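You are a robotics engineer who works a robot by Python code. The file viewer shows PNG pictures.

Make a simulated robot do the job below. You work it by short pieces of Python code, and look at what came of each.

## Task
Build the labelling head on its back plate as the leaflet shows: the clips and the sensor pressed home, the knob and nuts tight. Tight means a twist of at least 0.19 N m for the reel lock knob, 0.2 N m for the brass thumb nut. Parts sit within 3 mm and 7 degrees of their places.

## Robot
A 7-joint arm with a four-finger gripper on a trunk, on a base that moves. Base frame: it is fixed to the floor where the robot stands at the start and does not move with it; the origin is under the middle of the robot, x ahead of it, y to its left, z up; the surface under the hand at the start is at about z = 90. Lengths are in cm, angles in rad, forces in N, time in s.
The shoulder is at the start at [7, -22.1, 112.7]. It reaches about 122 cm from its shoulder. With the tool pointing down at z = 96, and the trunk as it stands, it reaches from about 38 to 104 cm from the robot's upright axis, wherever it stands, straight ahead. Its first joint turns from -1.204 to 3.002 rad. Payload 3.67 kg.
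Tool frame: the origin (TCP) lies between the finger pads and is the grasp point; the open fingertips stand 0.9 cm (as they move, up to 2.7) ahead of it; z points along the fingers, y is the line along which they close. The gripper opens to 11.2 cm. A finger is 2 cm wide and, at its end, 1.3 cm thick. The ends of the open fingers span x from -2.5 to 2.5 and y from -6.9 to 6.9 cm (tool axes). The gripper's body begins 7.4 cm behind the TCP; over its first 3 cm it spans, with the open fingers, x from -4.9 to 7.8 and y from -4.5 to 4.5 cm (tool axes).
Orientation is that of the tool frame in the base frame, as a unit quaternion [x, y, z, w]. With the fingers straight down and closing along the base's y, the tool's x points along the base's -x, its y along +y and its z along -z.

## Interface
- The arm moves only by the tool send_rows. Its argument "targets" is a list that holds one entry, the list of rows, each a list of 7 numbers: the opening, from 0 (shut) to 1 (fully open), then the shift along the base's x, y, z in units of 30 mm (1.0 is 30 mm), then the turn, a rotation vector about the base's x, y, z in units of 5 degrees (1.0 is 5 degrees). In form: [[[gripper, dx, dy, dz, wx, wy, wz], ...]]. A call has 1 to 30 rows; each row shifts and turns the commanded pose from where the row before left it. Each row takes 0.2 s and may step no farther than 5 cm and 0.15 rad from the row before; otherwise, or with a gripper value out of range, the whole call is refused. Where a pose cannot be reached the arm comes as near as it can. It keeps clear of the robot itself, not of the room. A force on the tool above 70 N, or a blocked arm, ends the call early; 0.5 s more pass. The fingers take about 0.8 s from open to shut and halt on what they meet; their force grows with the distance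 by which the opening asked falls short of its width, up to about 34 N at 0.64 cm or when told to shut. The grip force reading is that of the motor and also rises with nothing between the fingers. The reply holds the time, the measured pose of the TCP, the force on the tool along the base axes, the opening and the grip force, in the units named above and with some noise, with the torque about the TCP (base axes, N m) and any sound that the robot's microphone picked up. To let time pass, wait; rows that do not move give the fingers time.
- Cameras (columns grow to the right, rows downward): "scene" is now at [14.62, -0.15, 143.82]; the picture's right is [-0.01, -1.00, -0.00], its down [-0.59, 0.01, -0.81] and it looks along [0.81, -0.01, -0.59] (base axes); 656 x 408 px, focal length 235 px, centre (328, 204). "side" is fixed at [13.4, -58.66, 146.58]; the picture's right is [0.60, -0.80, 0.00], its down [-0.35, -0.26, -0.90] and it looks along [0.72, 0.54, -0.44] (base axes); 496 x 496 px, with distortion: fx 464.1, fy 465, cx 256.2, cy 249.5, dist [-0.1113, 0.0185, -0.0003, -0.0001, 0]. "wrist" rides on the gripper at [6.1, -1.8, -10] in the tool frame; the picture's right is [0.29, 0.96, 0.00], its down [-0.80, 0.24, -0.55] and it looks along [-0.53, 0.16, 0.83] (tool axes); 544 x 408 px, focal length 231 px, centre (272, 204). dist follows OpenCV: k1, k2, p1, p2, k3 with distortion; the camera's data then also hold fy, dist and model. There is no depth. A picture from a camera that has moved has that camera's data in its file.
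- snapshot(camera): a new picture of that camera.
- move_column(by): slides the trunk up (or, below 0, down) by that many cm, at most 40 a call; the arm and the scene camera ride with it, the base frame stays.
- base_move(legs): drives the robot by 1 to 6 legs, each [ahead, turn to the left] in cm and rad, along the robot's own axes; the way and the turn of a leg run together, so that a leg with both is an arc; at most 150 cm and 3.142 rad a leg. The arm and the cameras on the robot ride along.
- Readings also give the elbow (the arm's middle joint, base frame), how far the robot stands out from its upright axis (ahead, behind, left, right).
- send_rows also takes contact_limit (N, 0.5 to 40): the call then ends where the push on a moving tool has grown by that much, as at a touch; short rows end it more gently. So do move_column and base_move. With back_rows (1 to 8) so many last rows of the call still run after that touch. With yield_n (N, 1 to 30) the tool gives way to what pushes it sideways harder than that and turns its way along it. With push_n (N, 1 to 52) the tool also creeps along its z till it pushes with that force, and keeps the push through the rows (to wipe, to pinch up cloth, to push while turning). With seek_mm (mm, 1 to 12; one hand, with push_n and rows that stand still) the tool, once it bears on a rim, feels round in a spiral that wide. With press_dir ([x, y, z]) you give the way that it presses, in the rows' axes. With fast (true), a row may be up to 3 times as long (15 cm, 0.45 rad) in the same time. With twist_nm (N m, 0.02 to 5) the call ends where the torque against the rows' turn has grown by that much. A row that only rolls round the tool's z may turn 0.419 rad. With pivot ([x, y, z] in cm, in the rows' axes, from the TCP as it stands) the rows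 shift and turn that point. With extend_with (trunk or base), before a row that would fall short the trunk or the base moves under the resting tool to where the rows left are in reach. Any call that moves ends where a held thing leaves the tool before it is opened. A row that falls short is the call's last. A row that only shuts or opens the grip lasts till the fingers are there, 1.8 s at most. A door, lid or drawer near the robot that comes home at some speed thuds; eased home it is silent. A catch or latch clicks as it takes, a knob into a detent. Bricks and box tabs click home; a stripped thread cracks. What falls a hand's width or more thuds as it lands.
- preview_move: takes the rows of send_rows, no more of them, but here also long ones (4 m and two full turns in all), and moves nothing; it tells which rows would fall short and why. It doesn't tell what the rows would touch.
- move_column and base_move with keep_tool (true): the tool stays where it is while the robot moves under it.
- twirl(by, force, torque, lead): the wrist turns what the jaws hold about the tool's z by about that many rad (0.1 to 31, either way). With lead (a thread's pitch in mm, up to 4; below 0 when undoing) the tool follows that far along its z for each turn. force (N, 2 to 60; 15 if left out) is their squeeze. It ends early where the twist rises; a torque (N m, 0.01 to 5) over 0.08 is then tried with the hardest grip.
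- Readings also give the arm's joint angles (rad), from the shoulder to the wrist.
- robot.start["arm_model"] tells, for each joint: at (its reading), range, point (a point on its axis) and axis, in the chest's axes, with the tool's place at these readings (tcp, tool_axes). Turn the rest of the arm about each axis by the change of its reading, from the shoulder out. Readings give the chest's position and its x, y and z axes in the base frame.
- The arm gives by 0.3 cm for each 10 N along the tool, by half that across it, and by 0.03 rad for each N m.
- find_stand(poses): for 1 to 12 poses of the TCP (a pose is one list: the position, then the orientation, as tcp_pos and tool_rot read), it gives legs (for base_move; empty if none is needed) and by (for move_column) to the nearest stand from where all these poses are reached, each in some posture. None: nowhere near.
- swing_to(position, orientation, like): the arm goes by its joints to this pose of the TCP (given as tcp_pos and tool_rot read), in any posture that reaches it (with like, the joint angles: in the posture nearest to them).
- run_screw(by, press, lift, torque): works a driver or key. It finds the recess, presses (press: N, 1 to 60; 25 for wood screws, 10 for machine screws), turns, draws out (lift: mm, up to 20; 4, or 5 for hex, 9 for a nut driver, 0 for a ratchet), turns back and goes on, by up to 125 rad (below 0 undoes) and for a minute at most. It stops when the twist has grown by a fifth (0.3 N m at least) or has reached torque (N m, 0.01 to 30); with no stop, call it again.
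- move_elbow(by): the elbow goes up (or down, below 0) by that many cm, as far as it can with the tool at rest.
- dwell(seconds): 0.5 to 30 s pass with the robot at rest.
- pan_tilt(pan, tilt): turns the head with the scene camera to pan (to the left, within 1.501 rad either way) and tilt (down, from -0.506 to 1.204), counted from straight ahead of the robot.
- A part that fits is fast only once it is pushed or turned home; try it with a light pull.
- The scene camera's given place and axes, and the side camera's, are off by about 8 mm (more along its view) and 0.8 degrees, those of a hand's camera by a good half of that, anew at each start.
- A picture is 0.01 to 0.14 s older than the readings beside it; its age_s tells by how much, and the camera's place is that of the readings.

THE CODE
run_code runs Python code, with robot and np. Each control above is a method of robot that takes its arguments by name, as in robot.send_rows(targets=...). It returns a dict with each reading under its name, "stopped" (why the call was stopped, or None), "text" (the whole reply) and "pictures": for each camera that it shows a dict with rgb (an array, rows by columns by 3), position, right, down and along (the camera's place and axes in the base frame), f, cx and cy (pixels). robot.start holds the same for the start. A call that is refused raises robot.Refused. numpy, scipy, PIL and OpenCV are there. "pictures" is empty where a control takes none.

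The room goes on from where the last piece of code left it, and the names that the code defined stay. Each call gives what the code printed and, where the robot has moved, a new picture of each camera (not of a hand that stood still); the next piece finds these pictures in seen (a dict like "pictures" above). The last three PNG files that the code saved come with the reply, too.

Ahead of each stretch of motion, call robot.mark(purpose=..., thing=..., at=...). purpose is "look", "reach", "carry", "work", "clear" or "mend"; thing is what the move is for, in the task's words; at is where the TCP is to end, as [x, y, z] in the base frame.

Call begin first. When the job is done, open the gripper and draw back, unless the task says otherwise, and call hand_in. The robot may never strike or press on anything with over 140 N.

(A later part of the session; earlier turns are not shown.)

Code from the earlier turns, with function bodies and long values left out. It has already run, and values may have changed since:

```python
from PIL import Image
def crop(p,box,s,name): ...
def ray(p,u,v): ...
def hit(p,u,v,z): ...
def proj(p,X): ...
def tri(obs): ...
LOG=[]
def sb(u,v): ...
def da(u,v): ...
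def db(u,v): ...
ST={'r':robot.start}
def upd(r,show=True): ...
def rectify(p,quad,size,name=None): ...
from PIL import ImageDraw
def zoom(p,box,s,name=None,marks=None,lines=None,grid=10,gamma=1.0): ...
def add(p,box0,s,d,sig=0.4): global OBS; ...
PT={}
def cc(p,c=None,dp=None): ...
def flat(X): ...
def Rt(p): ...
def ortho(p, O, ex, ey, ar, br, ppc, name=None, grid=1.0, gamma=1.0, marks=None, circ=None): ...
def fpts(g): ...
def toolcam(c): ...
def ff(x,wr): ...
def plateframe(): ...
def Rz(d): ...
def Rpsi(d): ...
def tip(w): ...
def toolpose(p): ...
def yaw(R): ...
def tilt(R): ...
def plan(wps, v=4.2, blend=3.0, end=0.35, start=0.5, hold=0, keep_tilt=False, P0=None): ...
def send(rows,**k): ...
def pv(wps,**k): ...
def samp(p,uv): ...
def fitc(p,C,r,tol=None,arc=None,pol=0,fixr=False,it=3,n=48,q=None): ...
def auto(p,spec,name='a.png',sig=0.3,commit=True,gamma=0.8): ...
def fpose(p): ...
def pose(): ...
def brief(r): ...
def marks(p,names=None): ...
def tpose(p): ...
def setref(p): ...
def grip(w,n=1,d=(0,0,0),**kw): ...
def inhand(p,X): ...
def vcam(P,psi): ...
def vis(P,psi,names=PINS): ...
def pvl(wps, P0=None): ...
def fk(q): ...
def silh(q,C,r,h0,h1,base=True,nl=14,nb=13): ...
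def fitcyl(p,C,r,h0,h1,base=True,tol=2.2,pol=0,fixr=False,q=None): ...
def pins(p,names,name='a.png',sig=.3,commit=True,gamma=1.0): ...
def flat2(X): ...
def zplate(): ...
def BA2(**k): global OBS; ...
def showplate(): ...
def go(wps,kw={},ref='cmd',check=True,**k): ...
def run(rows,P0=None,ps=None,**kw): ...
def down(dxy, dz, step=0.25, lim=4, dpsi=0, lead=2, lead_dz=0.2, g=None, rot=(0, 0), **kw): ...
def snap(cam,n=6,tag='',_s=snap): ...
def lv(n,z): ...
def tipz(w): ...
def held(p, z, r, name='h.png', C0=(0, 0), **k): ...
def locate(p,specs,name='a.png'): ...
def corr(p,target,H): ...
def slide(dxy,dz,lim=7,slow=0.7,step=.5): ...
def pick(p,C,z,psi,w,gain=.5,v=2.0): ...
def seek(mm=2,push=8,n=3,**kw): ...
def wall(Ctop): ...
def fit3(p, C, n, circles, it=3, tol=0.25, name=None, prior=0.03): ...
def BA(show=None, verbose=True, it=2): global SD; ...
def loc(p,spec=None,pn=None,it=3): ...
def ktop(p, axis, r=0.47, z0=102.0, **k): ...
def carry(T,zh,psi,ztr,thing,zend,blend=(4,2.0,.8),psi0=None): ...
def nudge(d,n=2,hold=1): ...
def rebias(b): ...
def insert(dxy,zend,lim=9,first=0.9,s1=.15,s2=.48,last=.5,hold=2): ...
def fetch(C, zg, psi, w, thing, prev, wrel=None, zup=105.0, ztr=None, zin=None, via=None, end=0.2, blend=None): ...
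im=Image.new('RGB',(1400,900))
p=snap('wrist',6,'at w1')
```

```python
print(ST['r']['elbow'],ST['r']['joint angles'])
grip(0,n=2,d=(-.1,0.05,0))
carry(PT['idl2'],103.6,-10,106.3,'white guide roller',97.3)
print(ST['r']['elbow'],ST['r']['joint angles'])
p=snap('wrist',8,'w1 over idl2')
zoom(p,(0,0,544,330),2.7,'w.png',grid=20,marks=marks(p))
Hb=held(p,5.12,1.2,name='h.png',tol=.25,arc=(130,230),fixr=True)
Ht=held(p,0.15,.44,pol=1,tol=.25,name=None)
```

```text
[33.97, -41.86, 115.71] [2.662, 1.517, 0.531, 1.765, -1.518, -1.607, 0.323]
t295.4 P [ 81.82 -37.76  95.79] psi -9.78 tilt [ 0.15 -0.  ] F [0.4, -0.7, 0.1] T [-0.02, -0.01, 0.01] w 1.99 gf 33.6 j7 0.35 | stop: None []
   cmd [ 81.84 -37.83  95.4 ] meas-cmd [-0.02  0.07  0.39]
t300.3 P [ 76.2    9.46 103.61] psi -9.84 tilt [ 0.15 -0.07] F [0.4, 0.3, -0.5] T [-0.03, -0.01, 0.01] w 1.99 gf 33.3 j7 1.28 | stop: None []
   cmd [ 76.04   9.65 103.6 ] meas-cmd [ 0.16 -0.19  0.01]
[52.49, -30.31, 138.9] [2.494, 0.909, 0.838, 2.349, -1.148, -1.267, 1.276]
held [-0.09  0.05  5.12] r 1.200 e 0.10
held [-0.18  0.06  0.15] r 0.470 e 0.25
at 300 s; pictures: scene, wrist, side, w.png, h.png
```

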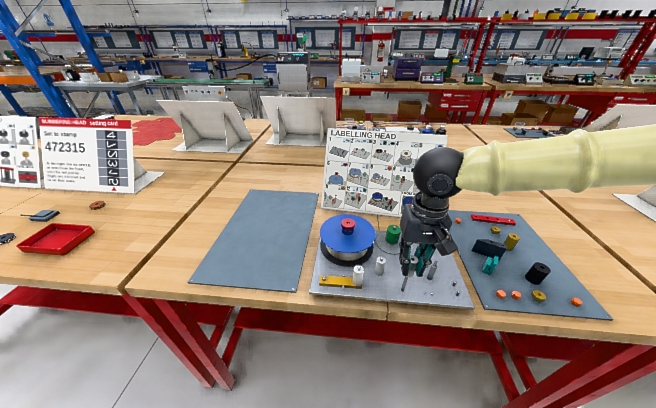

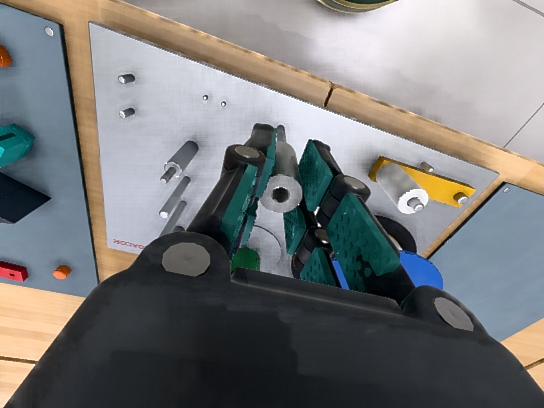

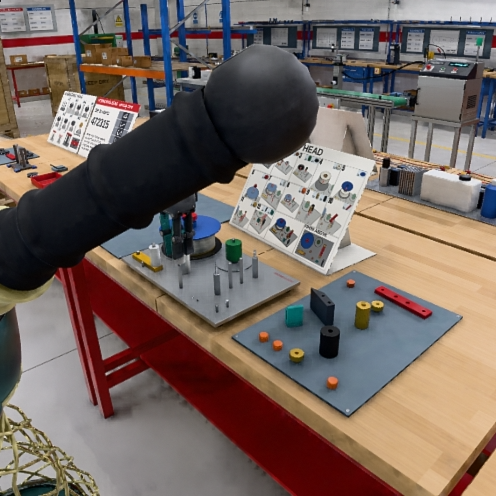

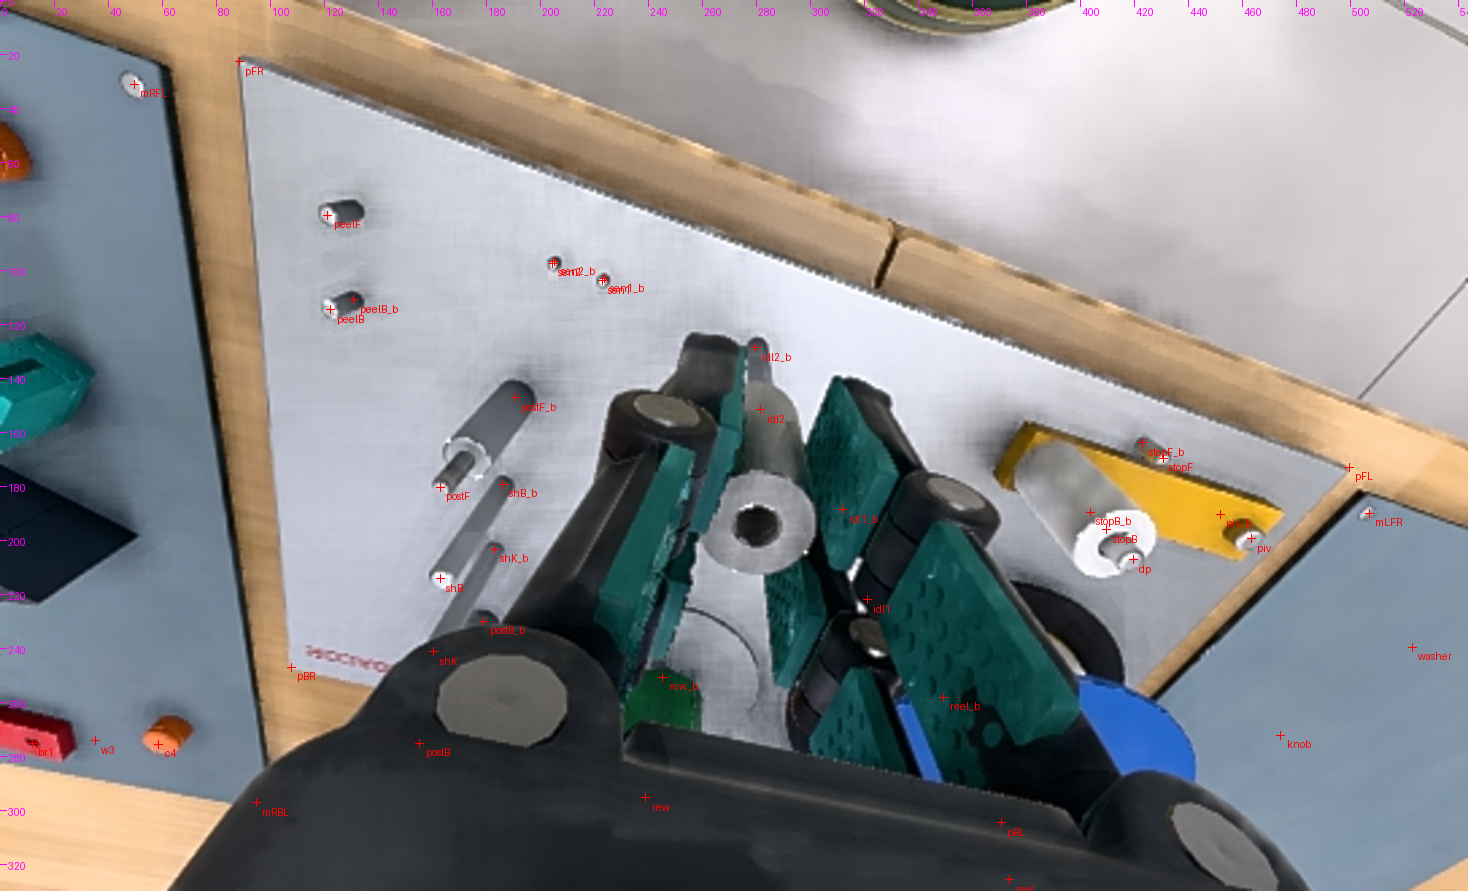

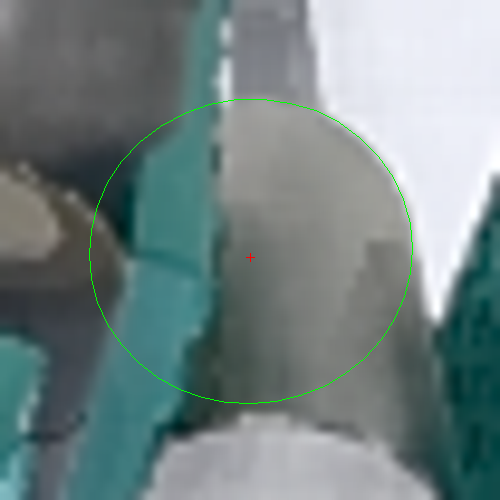

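```python
I2={'mRFL':dict(r=.3,pol=-1,tol=.2),'piv':dict(r=.38,pol=-1,tol=.18,sig=.5),'peelF':dict(r=.2,pol=-1,tol=.12,sig=.5),'peelB':dict(r=.2,pol=-1,tol=.12,sig=.5),'shB':dict(r=.28,pol=-1,tol=.14,sig=.5),'mLFR':dict(r=.3,pol=-1,tol=.22,sig=.6)}
P,R=loc(p,I2,['postF',('shB',dict(h1=5.5)),'peelF','peelB',('idl2',dict(h1=1.5,tol=1.6,sig=.6))])
corr(p,lv('idl2',P[2]-5.0),[-.04,.03,5.0])
```

```text
mRFL C [ 71.16 -10.35  90.3 ] r 0.287 e 0.08 d [ 0.04 -0.03]
piv C [80.28 29.2  94.  ] r 0.431 e 0.09 d [ 0.1  -0.02]
peelF C [73.49 -3.35 93.56] r 0.201 e 0.07 d [0.01 0.03]
peelB C [76.18 -3.91 93.57] r 0.232 e 0.18 d [-0.03 -0.01]
shB C [82.66  0.61 98.43] r 0.311 e 0.12 d [0.05 0.08]
mLFR C [80.17 37.32 90.31] r 0.256 e 0.11 d [ 0.03 -0.04]
postF [78.96  1.3  92.15] r 0.683 e 0.07 d [0.   0.06]
shB [82.6   0.59 92.15] r 0.384 e 0.06 d [-0.01  0.06]
peelF [73.47 -3.31 92.15] r 0.292 e 0.09 d [-0.01  0.06]
peelB [76.21 -3.85 92.15] r 0.281 e 0.09 d [-0.    0.05]
idl2 [76.05  9.72 92.15] r 0.377 e 0.07 d [0.01 0.06]
83 w1 over idl2 n 11 rms 0.27 dp [-0.03 -0.05  0.02] [ 0.03 -0.02  0.05] []
at [ 76.17   9.42 103.63] psi -9.79 [ 0.16 -0.03] read [ 76.22   9.48 103.67] meas-chain [ 0.13 -0.23  0.03]
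corr [-0.19  0.22 -0.  ]
at 300 s; pictures: b.png, c.png
```

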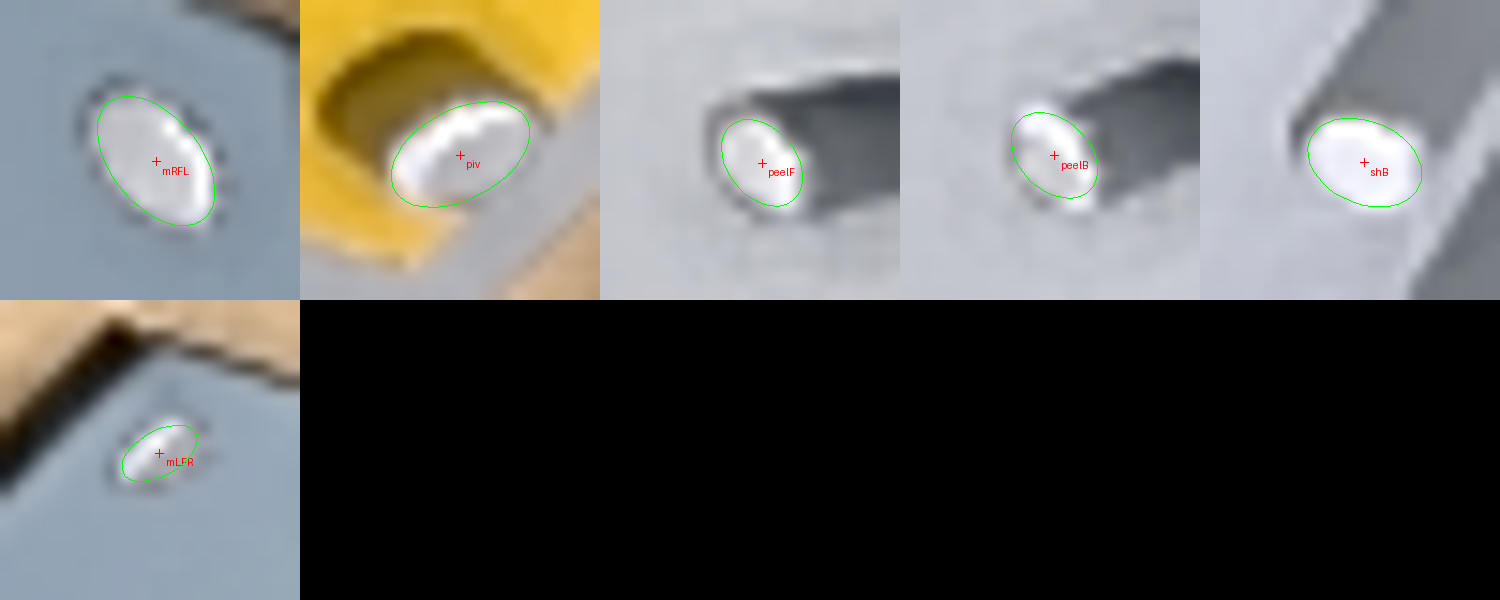

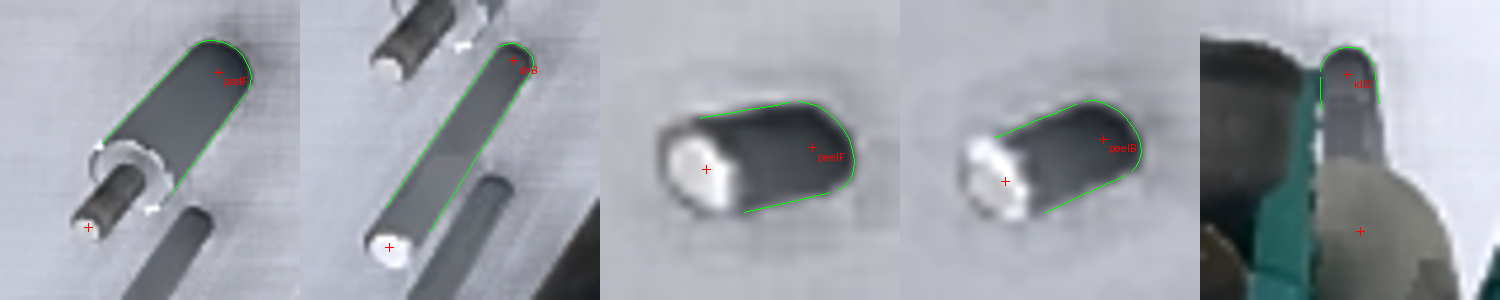

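```python
r=insert((-0.07,0.04),97.12,first=1.05)
```

```text
t305.1 P [75.99  9.76 97.17] psi -9.73 tilt [0.11 0.04] F [-0.6, 5.6, 0.9] T [0.0, 0.05, -0.02] w 1.99 gf 34.4 j7 1.33 | stop: None ['mean force: [-0.29, 6.05, 1.74]']
   cmd [75.97  9.69 97.12] meas-cmd [0.02 0.07 0.05]
at 305 s; pictures: scene, wrist, side
```

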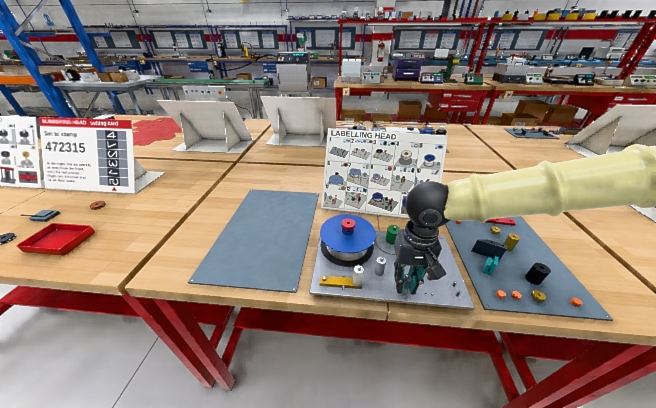

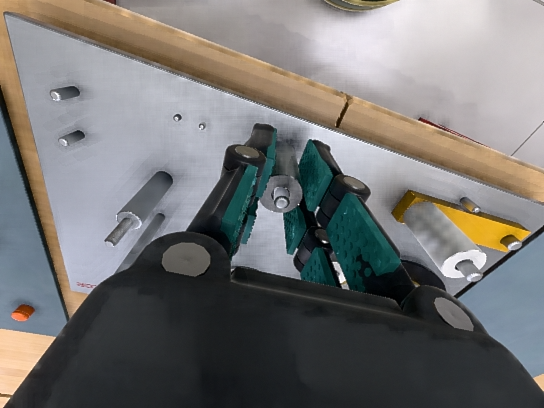

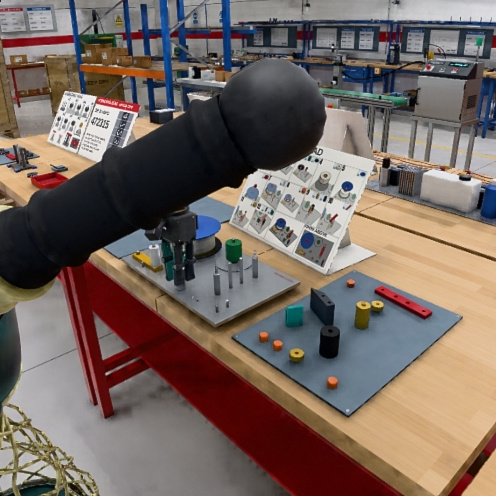

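```python
p=snap('wrist',8,'w1 on idl2')
S0=np.array([79.5,-17.5,92.5]);tiles=[]
for q in LOG:
    if q['cam']!='wrist': continue
    c=cc(q);d=(S0-c['position'])@c['along']
    if d<1: continue
    u=proj(c,S0)[0]
    if -10<u[0]<560 and -10<u[1]<300: 
        print(q['id'],q['tag'],u.round(),'d %.1f'%d,c['position'].round(1)); tiles.append((q,u,d))
im=Image.new('RGB',(1500,1125))
for k,(q,u,d) in enumerate(tiles[:12]):
    h=int(231*4/d*1.1)+3;t=zoom(q,(int(u[0])-h,int(u[1])-h,int(u[0])+h,int(u[1])+h),375/(2*h),gamma=.75)
    ImageDraw.Draw(t).text((300,350),str(q['id']),fill=(255,255,0));im.paste(t,(375*(k%4),375*(k//4)))
im.save('a.png')
```

```text
2 start [357. 224.] d 55.1 [ 52.3 -46.8 135.7]
4 stand [280.  24.] d 34.2 [ 82.8 -17.7 135.8]
7 over dancer [404. 157.] d 25.2 [ 72.  -33.1 116.4]
8 pre dancer [458. 195.] d 19.4 [ 71.7 -34.4 109.1]
9 pre dancer [457. 196.] d 19.5 [ 71.6 -34.4 109.1]
10 dancer held [511. 243.] d 15.0 [ 71.5 -34.4 103.7]
12 over plate [78. 40.] d 18.9 [ 73.5  -2.5 115.4]
13 over plate 2 [77. 35.] d 18.7 [ 73.7  -2.5 115.4]
at 305 s; pictures: a.png
```

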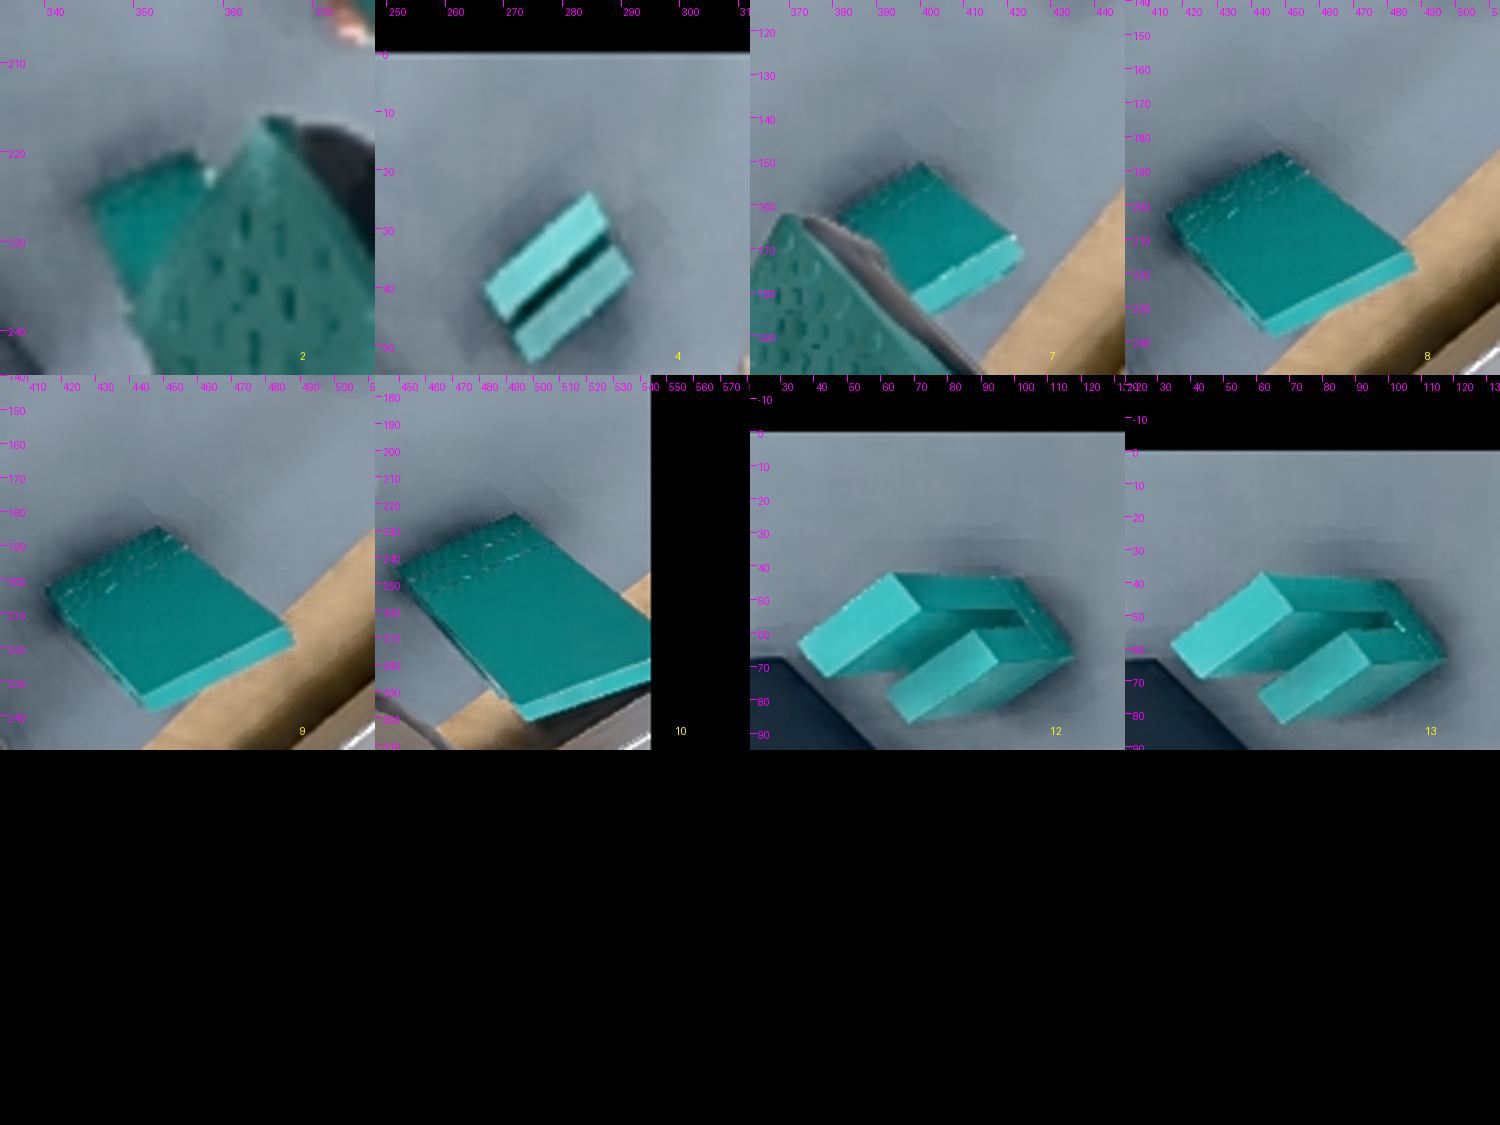

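```python
zoom(LOG[12],(25,30,130,100),12,'a.png',gamma=.75,grid=5)
zoom(LOG[4],(255,15,305,65),20,'b.png',gamma=.75,grid=5)
zoom(LOG[8],(405,175,500,250),12,'c.png',gamma=.75,grid=5)
```

```text
at 305 s; pictures: a.png, b.png, c.png
```

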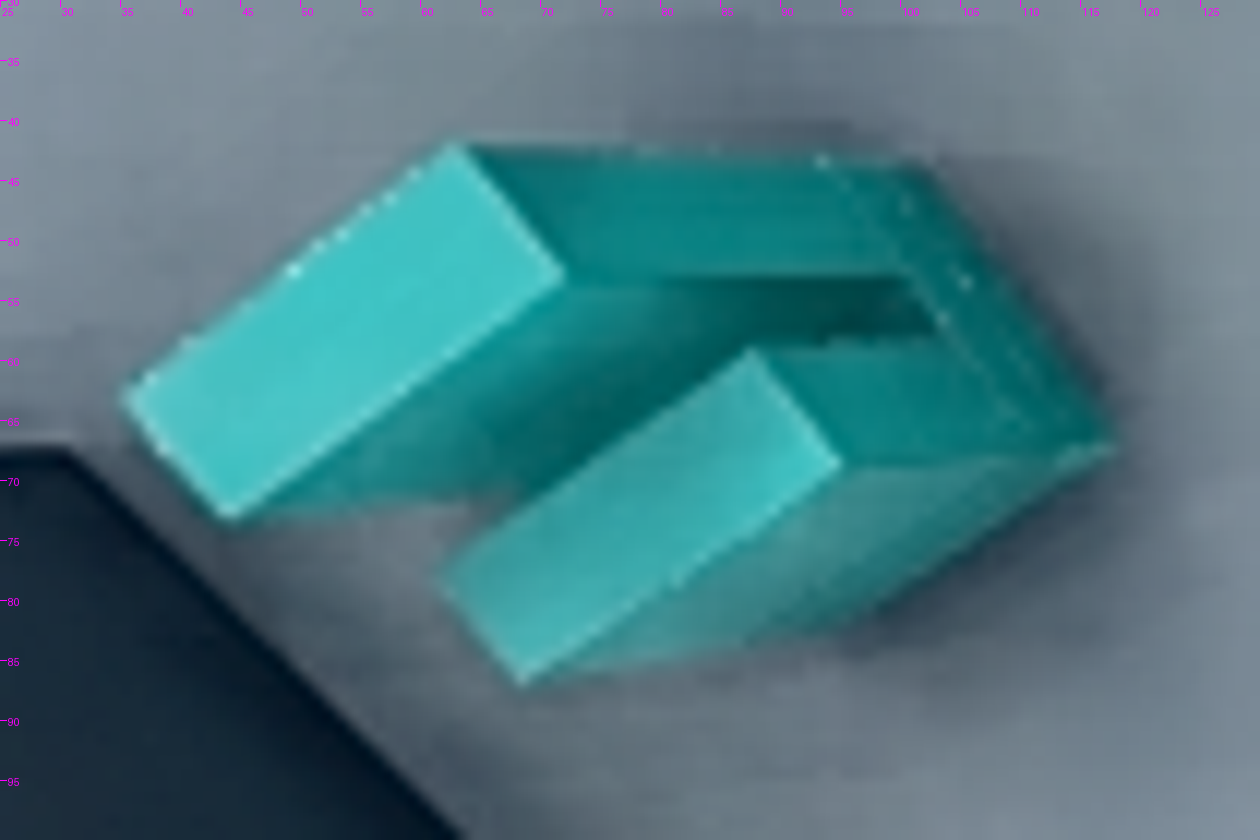

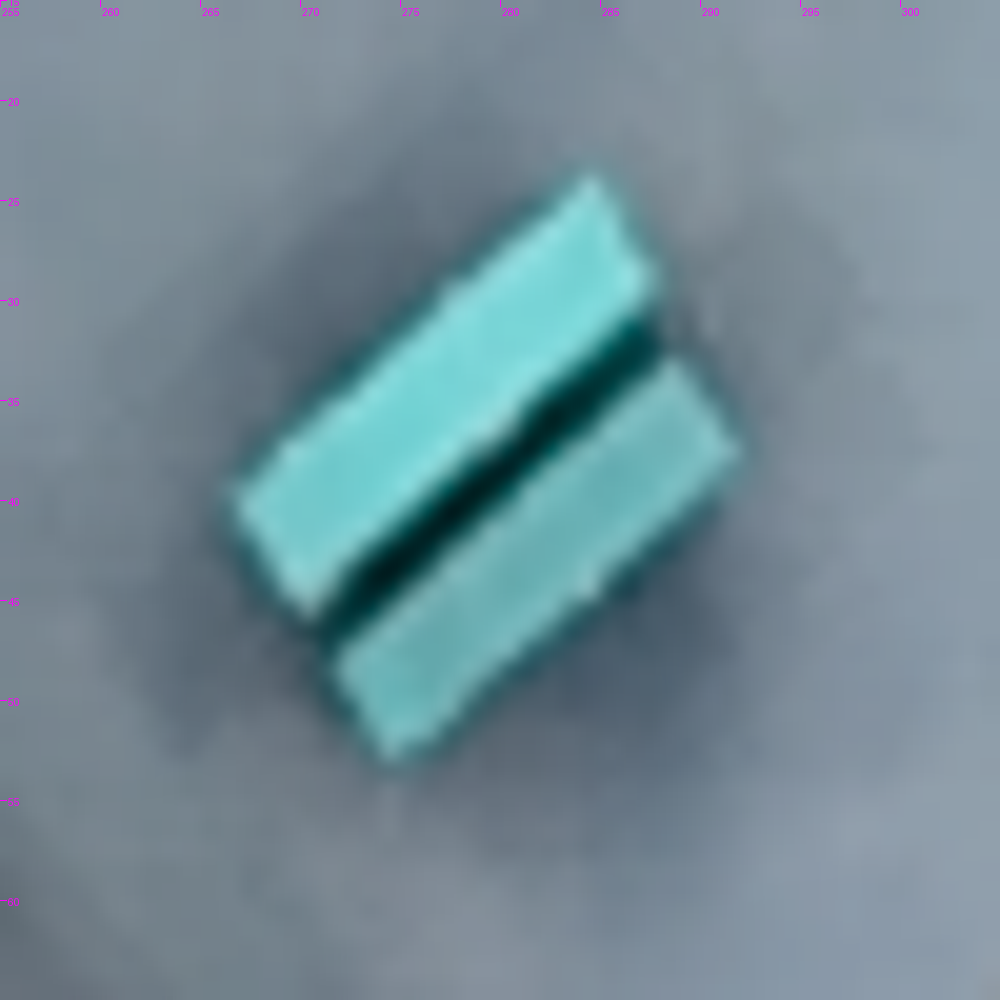

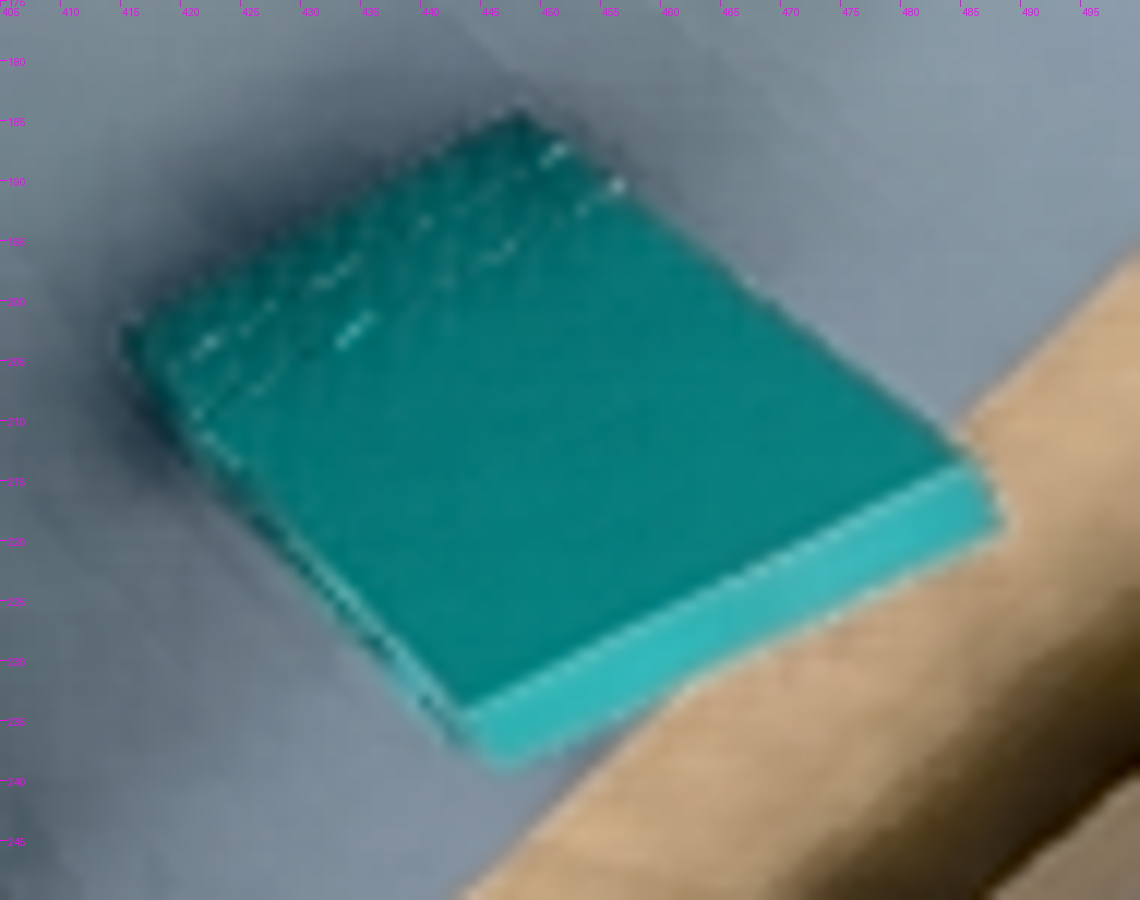

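```python
f12=lambda x,y:(cc(LOG[12]),25+x/12,30+y/12); f4=lambda x,y:(cc(LOG[4]),255+x/20,15+y/20); f8=lambda x,y:(cc(LOG[8]),405+x/12,175+y/12)
SEN={}
for n,o in {'tA':[f12(455,142),f4(593,168),f8(968,458)],'tB':[f12(568,278),f4(655,283),f8(1010,530)],'tC':[f12(230,524),f4(308,622),f8(503,775)],'tD':[f12(120,400),f4(228,498),f8(452,715)],
 'sA':[f12(752,347),f4(675,355)],'sB':[f12(845,465),f4(742,455)],'sC':[f12(522,688),f4(393,770)],'sD':[f12(437,578),f4(330,660)],'bA':[f12(922,163),f8(518,108)]}.items():
    X,e=tri(o);SEN[n]=X;print(n,X,[x.tolist() for x in e])
for a,b in ('tA','tB'),('tA','tD'),('tB','tC'),('sA','sB'),('sA','sD'),('sB','sC'),('tA','sB'),('tD','sC'):
    d=SEN[b]-SEN[a];print(a,b,'%.2f'%np.linalg.norm(d[:2]),'%.1f'%np.degrees(np.arctan2(d[1],d[0])))
print(hit(*f12(1120,450),90.31),hit(*f8(118,335),90.31))
```

```text
tA [ 79.5  -16.94  94.89] [[0.0, 0.3], [-0.2, 0.2], [0.6, -0.5]]
tB [ 80.   -16.32  94.9 ] [[-0.1, 0.4], [-0.0, 0.0], [0.2, -0.4]]
tC [ 82.45 -18.33  94.89] [[0.7, 1.0], [-0.3, -0.4], [0.4, -0.1]]
tD [ 81.93 -19.    94.89] [[-0.5, 0.3], [-0.1, 0.3], [0.5, -0.7]]
sA [ 80.28 -16.03  93.65] [[0.1, 0.1], [-0.0, -0.1]]
sB [ 80.74 -15.39  93.72] [[0.1, 0.2], [-0.0, -0.1]]
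sC [ 83.21 -17.45  93.7 ] [[0.2, 0.4], [-0.1, -0.2]]
sD [ 82.68 -18.06  93.62] [[-0.1, -0.3], [0.0, 0.1]]
bA [ 79.51 -16.93  90.36] [[-0.1, 0.3], [0.1, -0.3]]
tA tB 0.79 51.0
tA tD 3.18 -40.3
tB tC 3.16 -39.3
sA sB 0.79 54.0
sA sD 3.15 -40.2
sB sC 3.22 -39.9
tA sB 1.98 51.3
tD sC 2.00 50.3
[ 80.84 -15.44  90.31] [ 81.96 -18.91  90.31]
at 305 s; pictures: none, as the robot has not moved
```

```python
pI2=p
fetch(PT['c1'],93.5,80,3.4,'orange clip','white guide roller',wrel=3.5,zup=103.4,ztr=102.2,zin=98.5,end=.16,via=[([74.6,0,103.6],25,3.4)])
print(ST['r']['elbow'],ST['r']['joint angles'])
p=snap('wrist',8,'at c1')
zoom(p,(0,0,544,330),2.7,'w.png',grid=20,marks=marks(p))
held(p,1.86,.9,tol=.3,arc=(-110,80))
```

```text
t306.5 P [76.08  9.65 97.07] psi -9.80 tilt [ 0.15 -0.07] F [-0.4, 1.0, 1.4] T [-0.01, 0.01, 0.0] w 3.49 gf 0.1 j7 1.33 | stop: None ['mean force: [-0.17, 1.27, 0.5]']
   cmd [75.97  9.69 97.12] meas-cmd [ 0.11 -0.05 -0.05]
t310.4 P [ 73.53 -15.71  93.53] psi 79.81 tilt [-0.11 -0.05] F [0.5, -0.3, 0.0] T [0.02, -0.01, 0.0] w 3.49 gf 0.0 j7 -0.74 | stop: None []
   cmd [ 73.39 -15.44  93.5 ] meas-cmd [ 0.14 -0.27  0.03]
[33.22, -41.57, 114.06] [2.525, 1.557, 0.672, 2.279, -1.525, -1.609, -0.744]
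held [-0.2   0.05  1.86] r 0.869 e 0.23
at 310 s; pictures: scene, wrist, side, w.png, h.png
```

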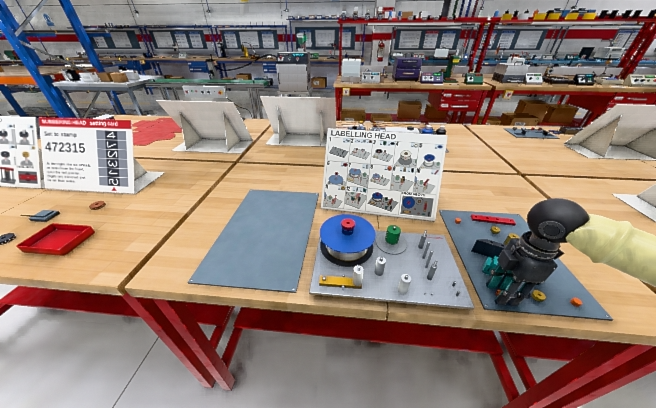

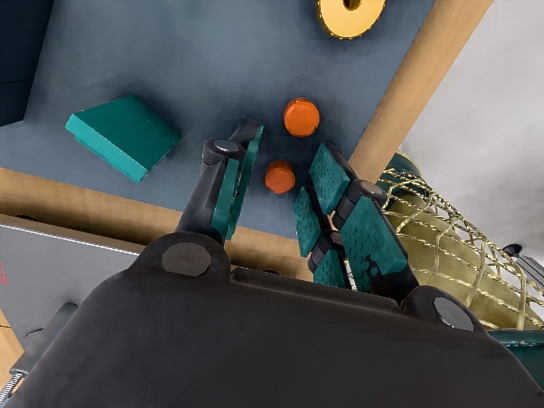

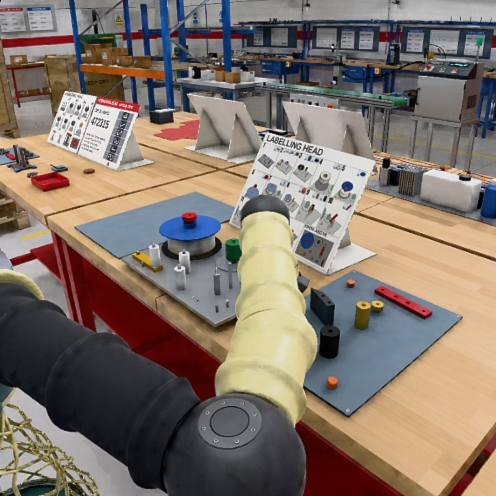

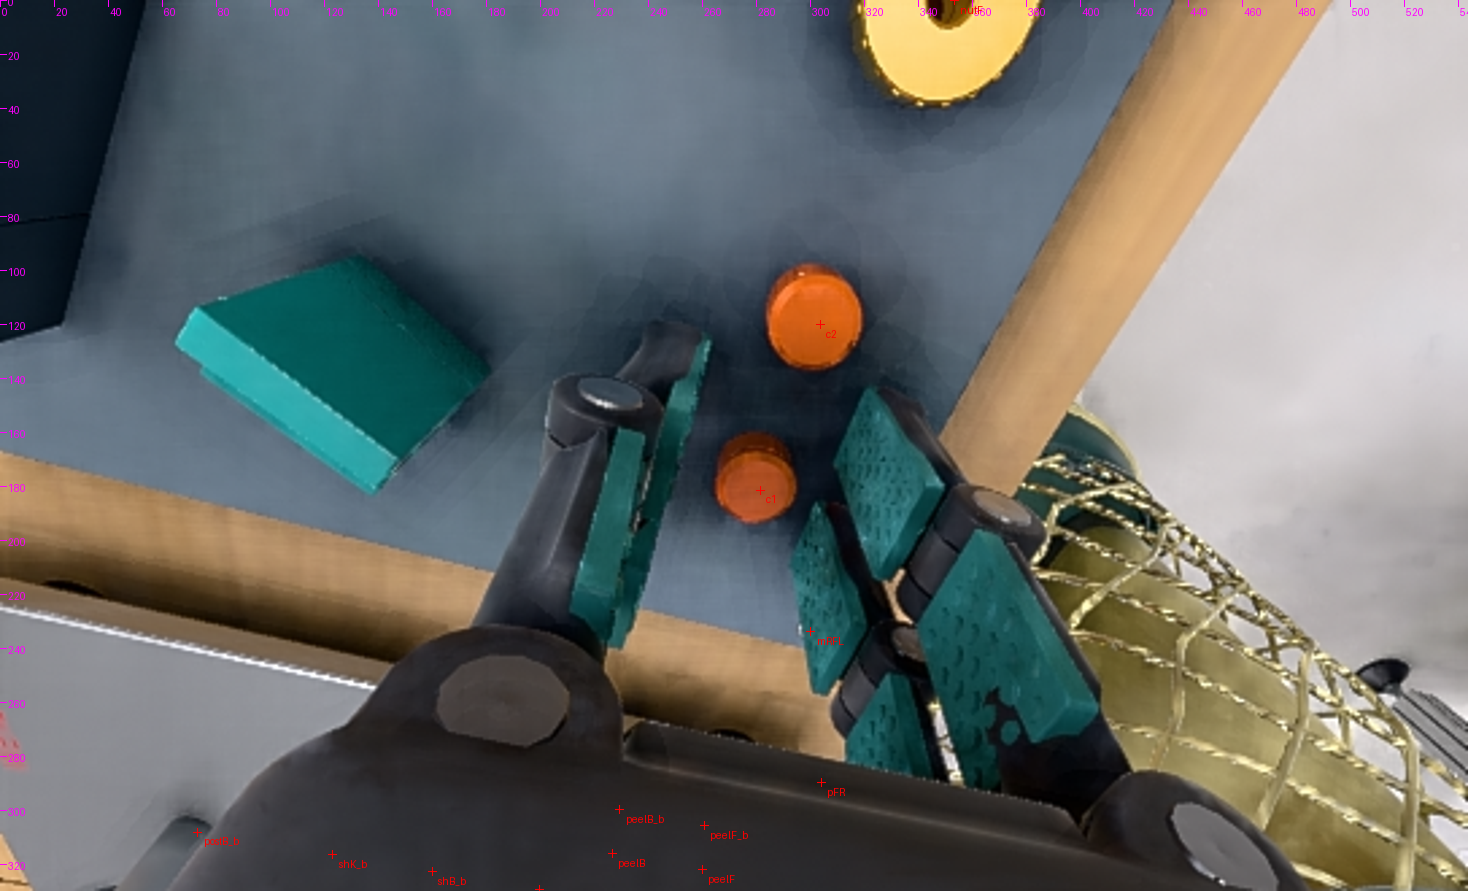

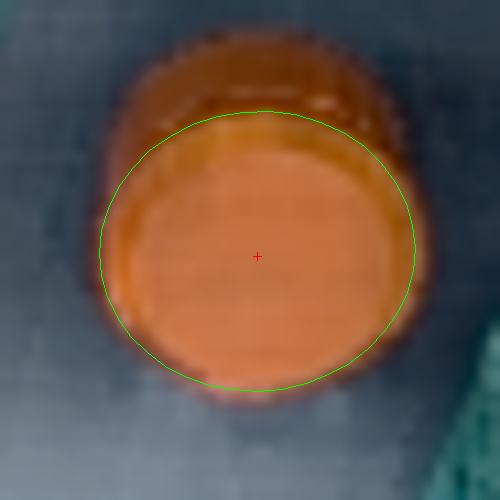

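```python
pC1=p
print(auto(p,{'c2':dict(r=.72,C=PT['c2']+[0,0,.07],tol=.15,pol=-1)},'b.png',commit=False))
grip(0,n=2,d=(.02,.15,-.04))
p=snap('wrist',8,'c1 held')
zoom(p,(245,130,320,215),10,'a.png')
held(p,1.78,.72,tol=.15,pol=-1)
```

```text
c2 C [ 72.83 -19.2   91.71] r 0.836 e 0.22 d [ 0.07 -0.08]
{'c2': (array([ 72.83, -19.2 ,  91.71]), np.float64(0.8359344135881895))}
t311.0 P [ 73.44 -15.53  93.3 ] psi 80.24 tilt [-0.12 -0.02] F [0.8, 0.1, 0.9] T [0.03, -0.02, 0.03] w 1.4 gf 33.8 j7 -0.74 | stop: None []
   cmd [ 73.41 -15.29  93.46] meas-cmd [ 0.04 -0.25 -0.16]
held [-0.07 -0.02  1.78] r 0.785 e 0.17
at 311 s; pictures: scene, wrist, side, b.png, a.png, h.png
```

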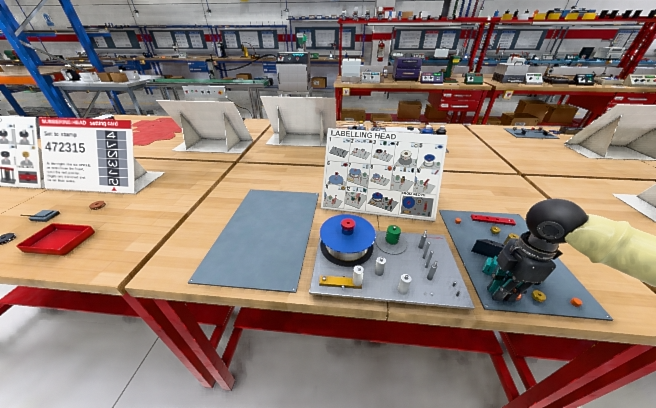

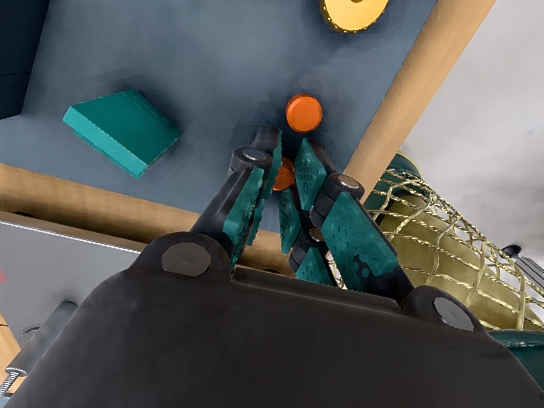

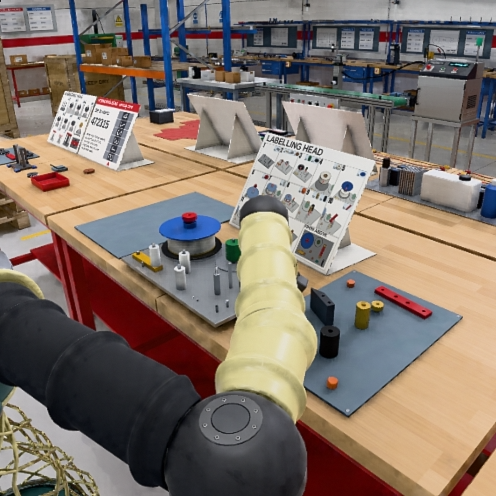

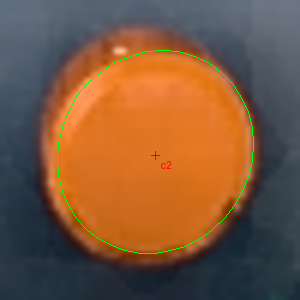

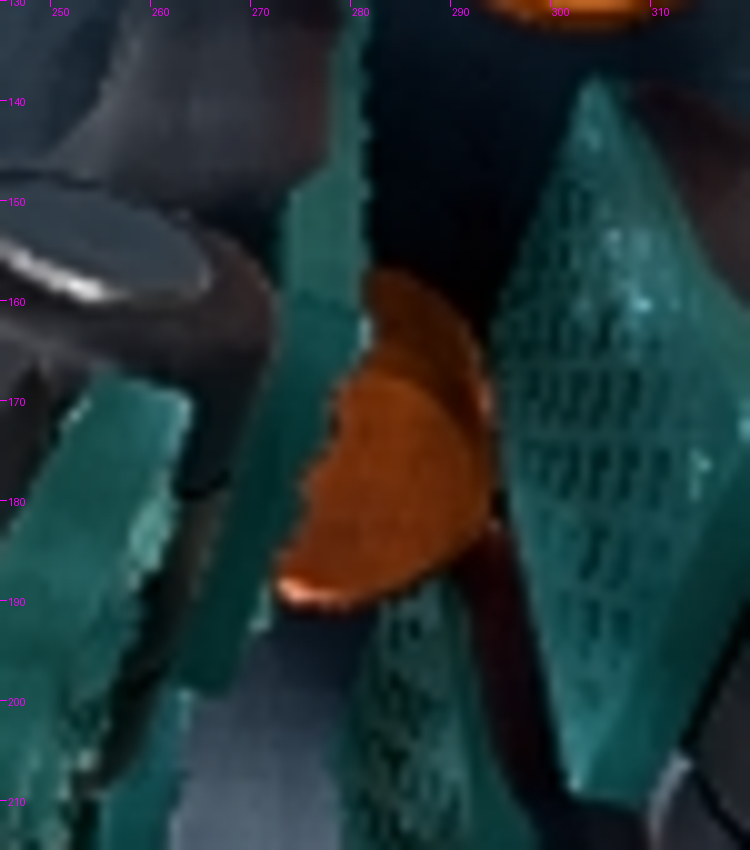

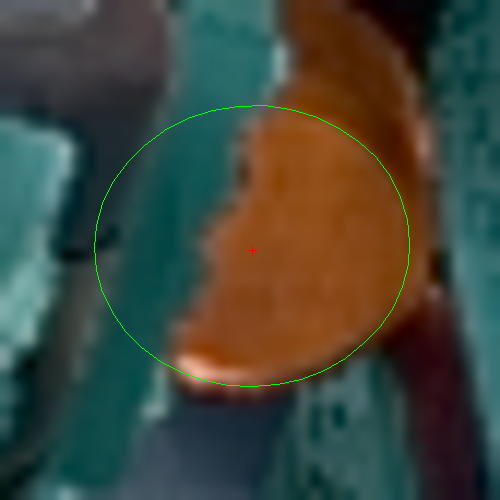

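```python
carry(PT['idl2']+[-.03,.1,0],101.5,80,103.4,'orange clip',100.15)
print(ST['r']['elbow'],ST['r']['joint angles'])
p=snap('wrist',8,'c1 over idl2')
zoom(p,(0,0,544,330),2.7,'w.png',grid=20,marks=marks(p))
```

```text
t313.6 P [ 76.15   9.72 101.42] psi 80.16 tilt [-0.08  0.06] F [0.4, -0.4, 0.2] T [0.0, 0.02, 0.0] w 1.4 gf 34.3 j7 -0.26 | stop: None []
   cmd [ 76.01   9.76 101.5 ] meas-cmd [ 0.14 -0.04 -0.08]
[54.26, -31.03, 136.23] [2.407, 0.927, 0.888, 2.36, -1.206, -1.276, -0.255]
at 314 s; pictures: scene, wrist, side, w.png
```

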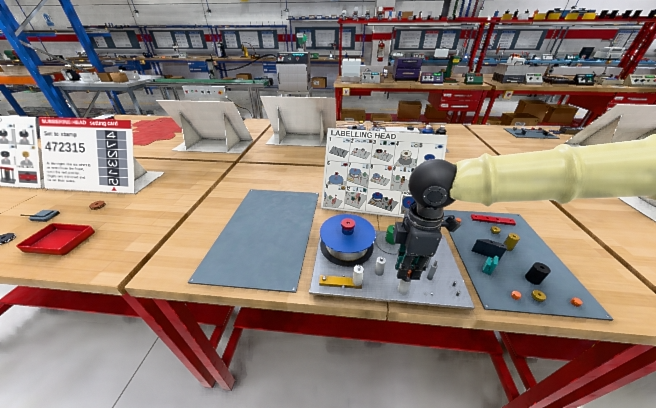

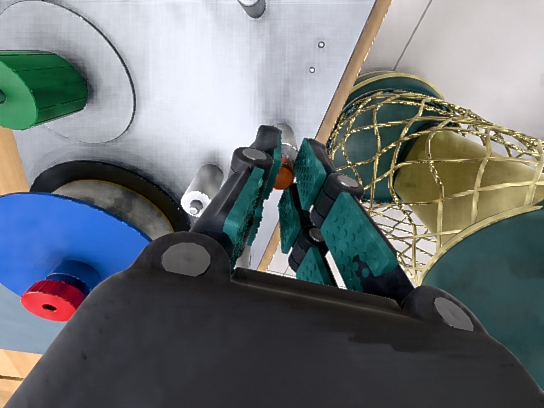

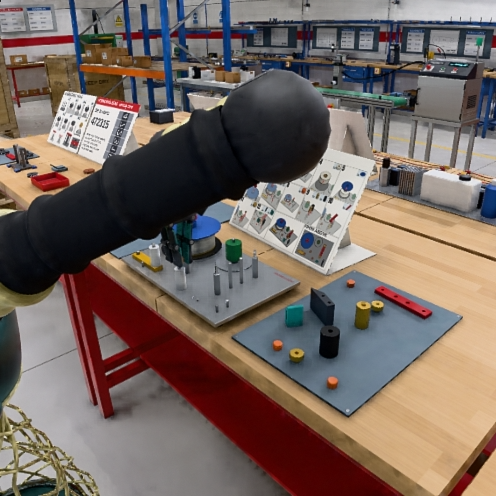

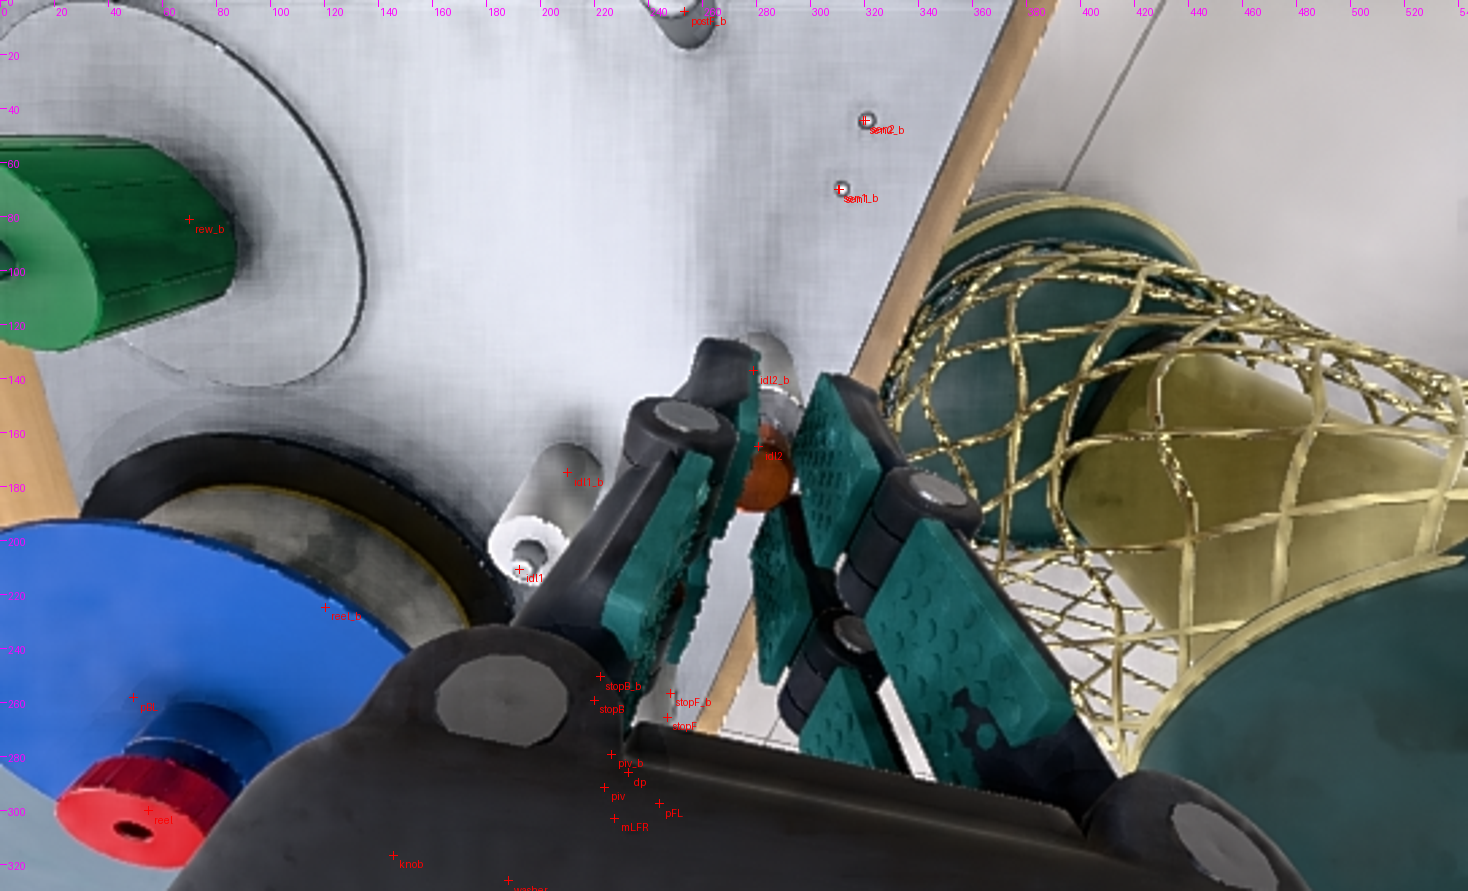

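```python
sp={'sen1':dict(r=.12,pol=-1,tol=.1,uv=(311.5,70)),'sen2':dict(r=.12,pol=-1,tol=.1,uv=(321,45)),'idl1':dict(r=.28,pol=-1,tol=.12,uv=(193.5,210.5),sig=.6)}
P,R=loc(p,sp)
auto(p,{'pfb':dict(r=.69,C=PT['postF_b'],pol=1,tol=.2,arc=(30,170),fixr=True),'gf':dict(r=5.0,C=lv('rew',92.45),tol=.4,arc=(120,240)),'rt':dict(r=1.2,C=lv('idl1',97.16),tol=.15,arc=(-130,60),fixr=True)},'c.png',commit=False)
print(PT['postF_b'],PT['rew'],PT['idl1'])
corr(p,lv('idl2',P[2]-3.0),[-.03,.02,3.0])
zoom(p,(255,115,315,200),12,'a.png',lines=[proj(cc(p),lv('idl2',z)+r*np.c_[np.cos(np.linspace(0,6.3,50)),np.sin(np.linspace(0,6.3,50)),np.zeros(50)]) for z,r in ((97.16,1.2),(92.16,1.2),(97.16,.44))])
```

```text
sen1 C [74.38  4.39 92.47] r 0.102 e 0.08 d [-0.09 -0.02]
sen2 C [74.1   2.81 92.47] r 0.105 e 0.13 d [-0.06  0.  ]
idl1 C [81.93 14.08 97.97] r 0.279 e 0.06 d [-0.07 -0.01]
87 c1 over idl2 n 3 rms 0.06 dp [0.06 0.01 0.  ] [ 0.   -0.02 -0.  ] []
at [ 76.22   9.73 101.42] psi 80.15 [-0.07  0.06] read [ 76.4    9.76 101.49] meas-chain [ 0.21 -0.03 -0.08]
pfb C [78.93  1.27 92.15] r 0.690 e 0.07 d 
gf C [92.4   7.5  92.45] r 4.637 e 0.07 d 
rt C [81.96 14.06 97.16] r 1.200 e 0.09 d 
[78.95  1.25 92.15] [92.42  7.47 98.8 ] [81.99 14.09 97.97]
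corr [-0.16 -0.1  -0.  ]
at 314 s; pictures: b.png, c.png, a.png
```

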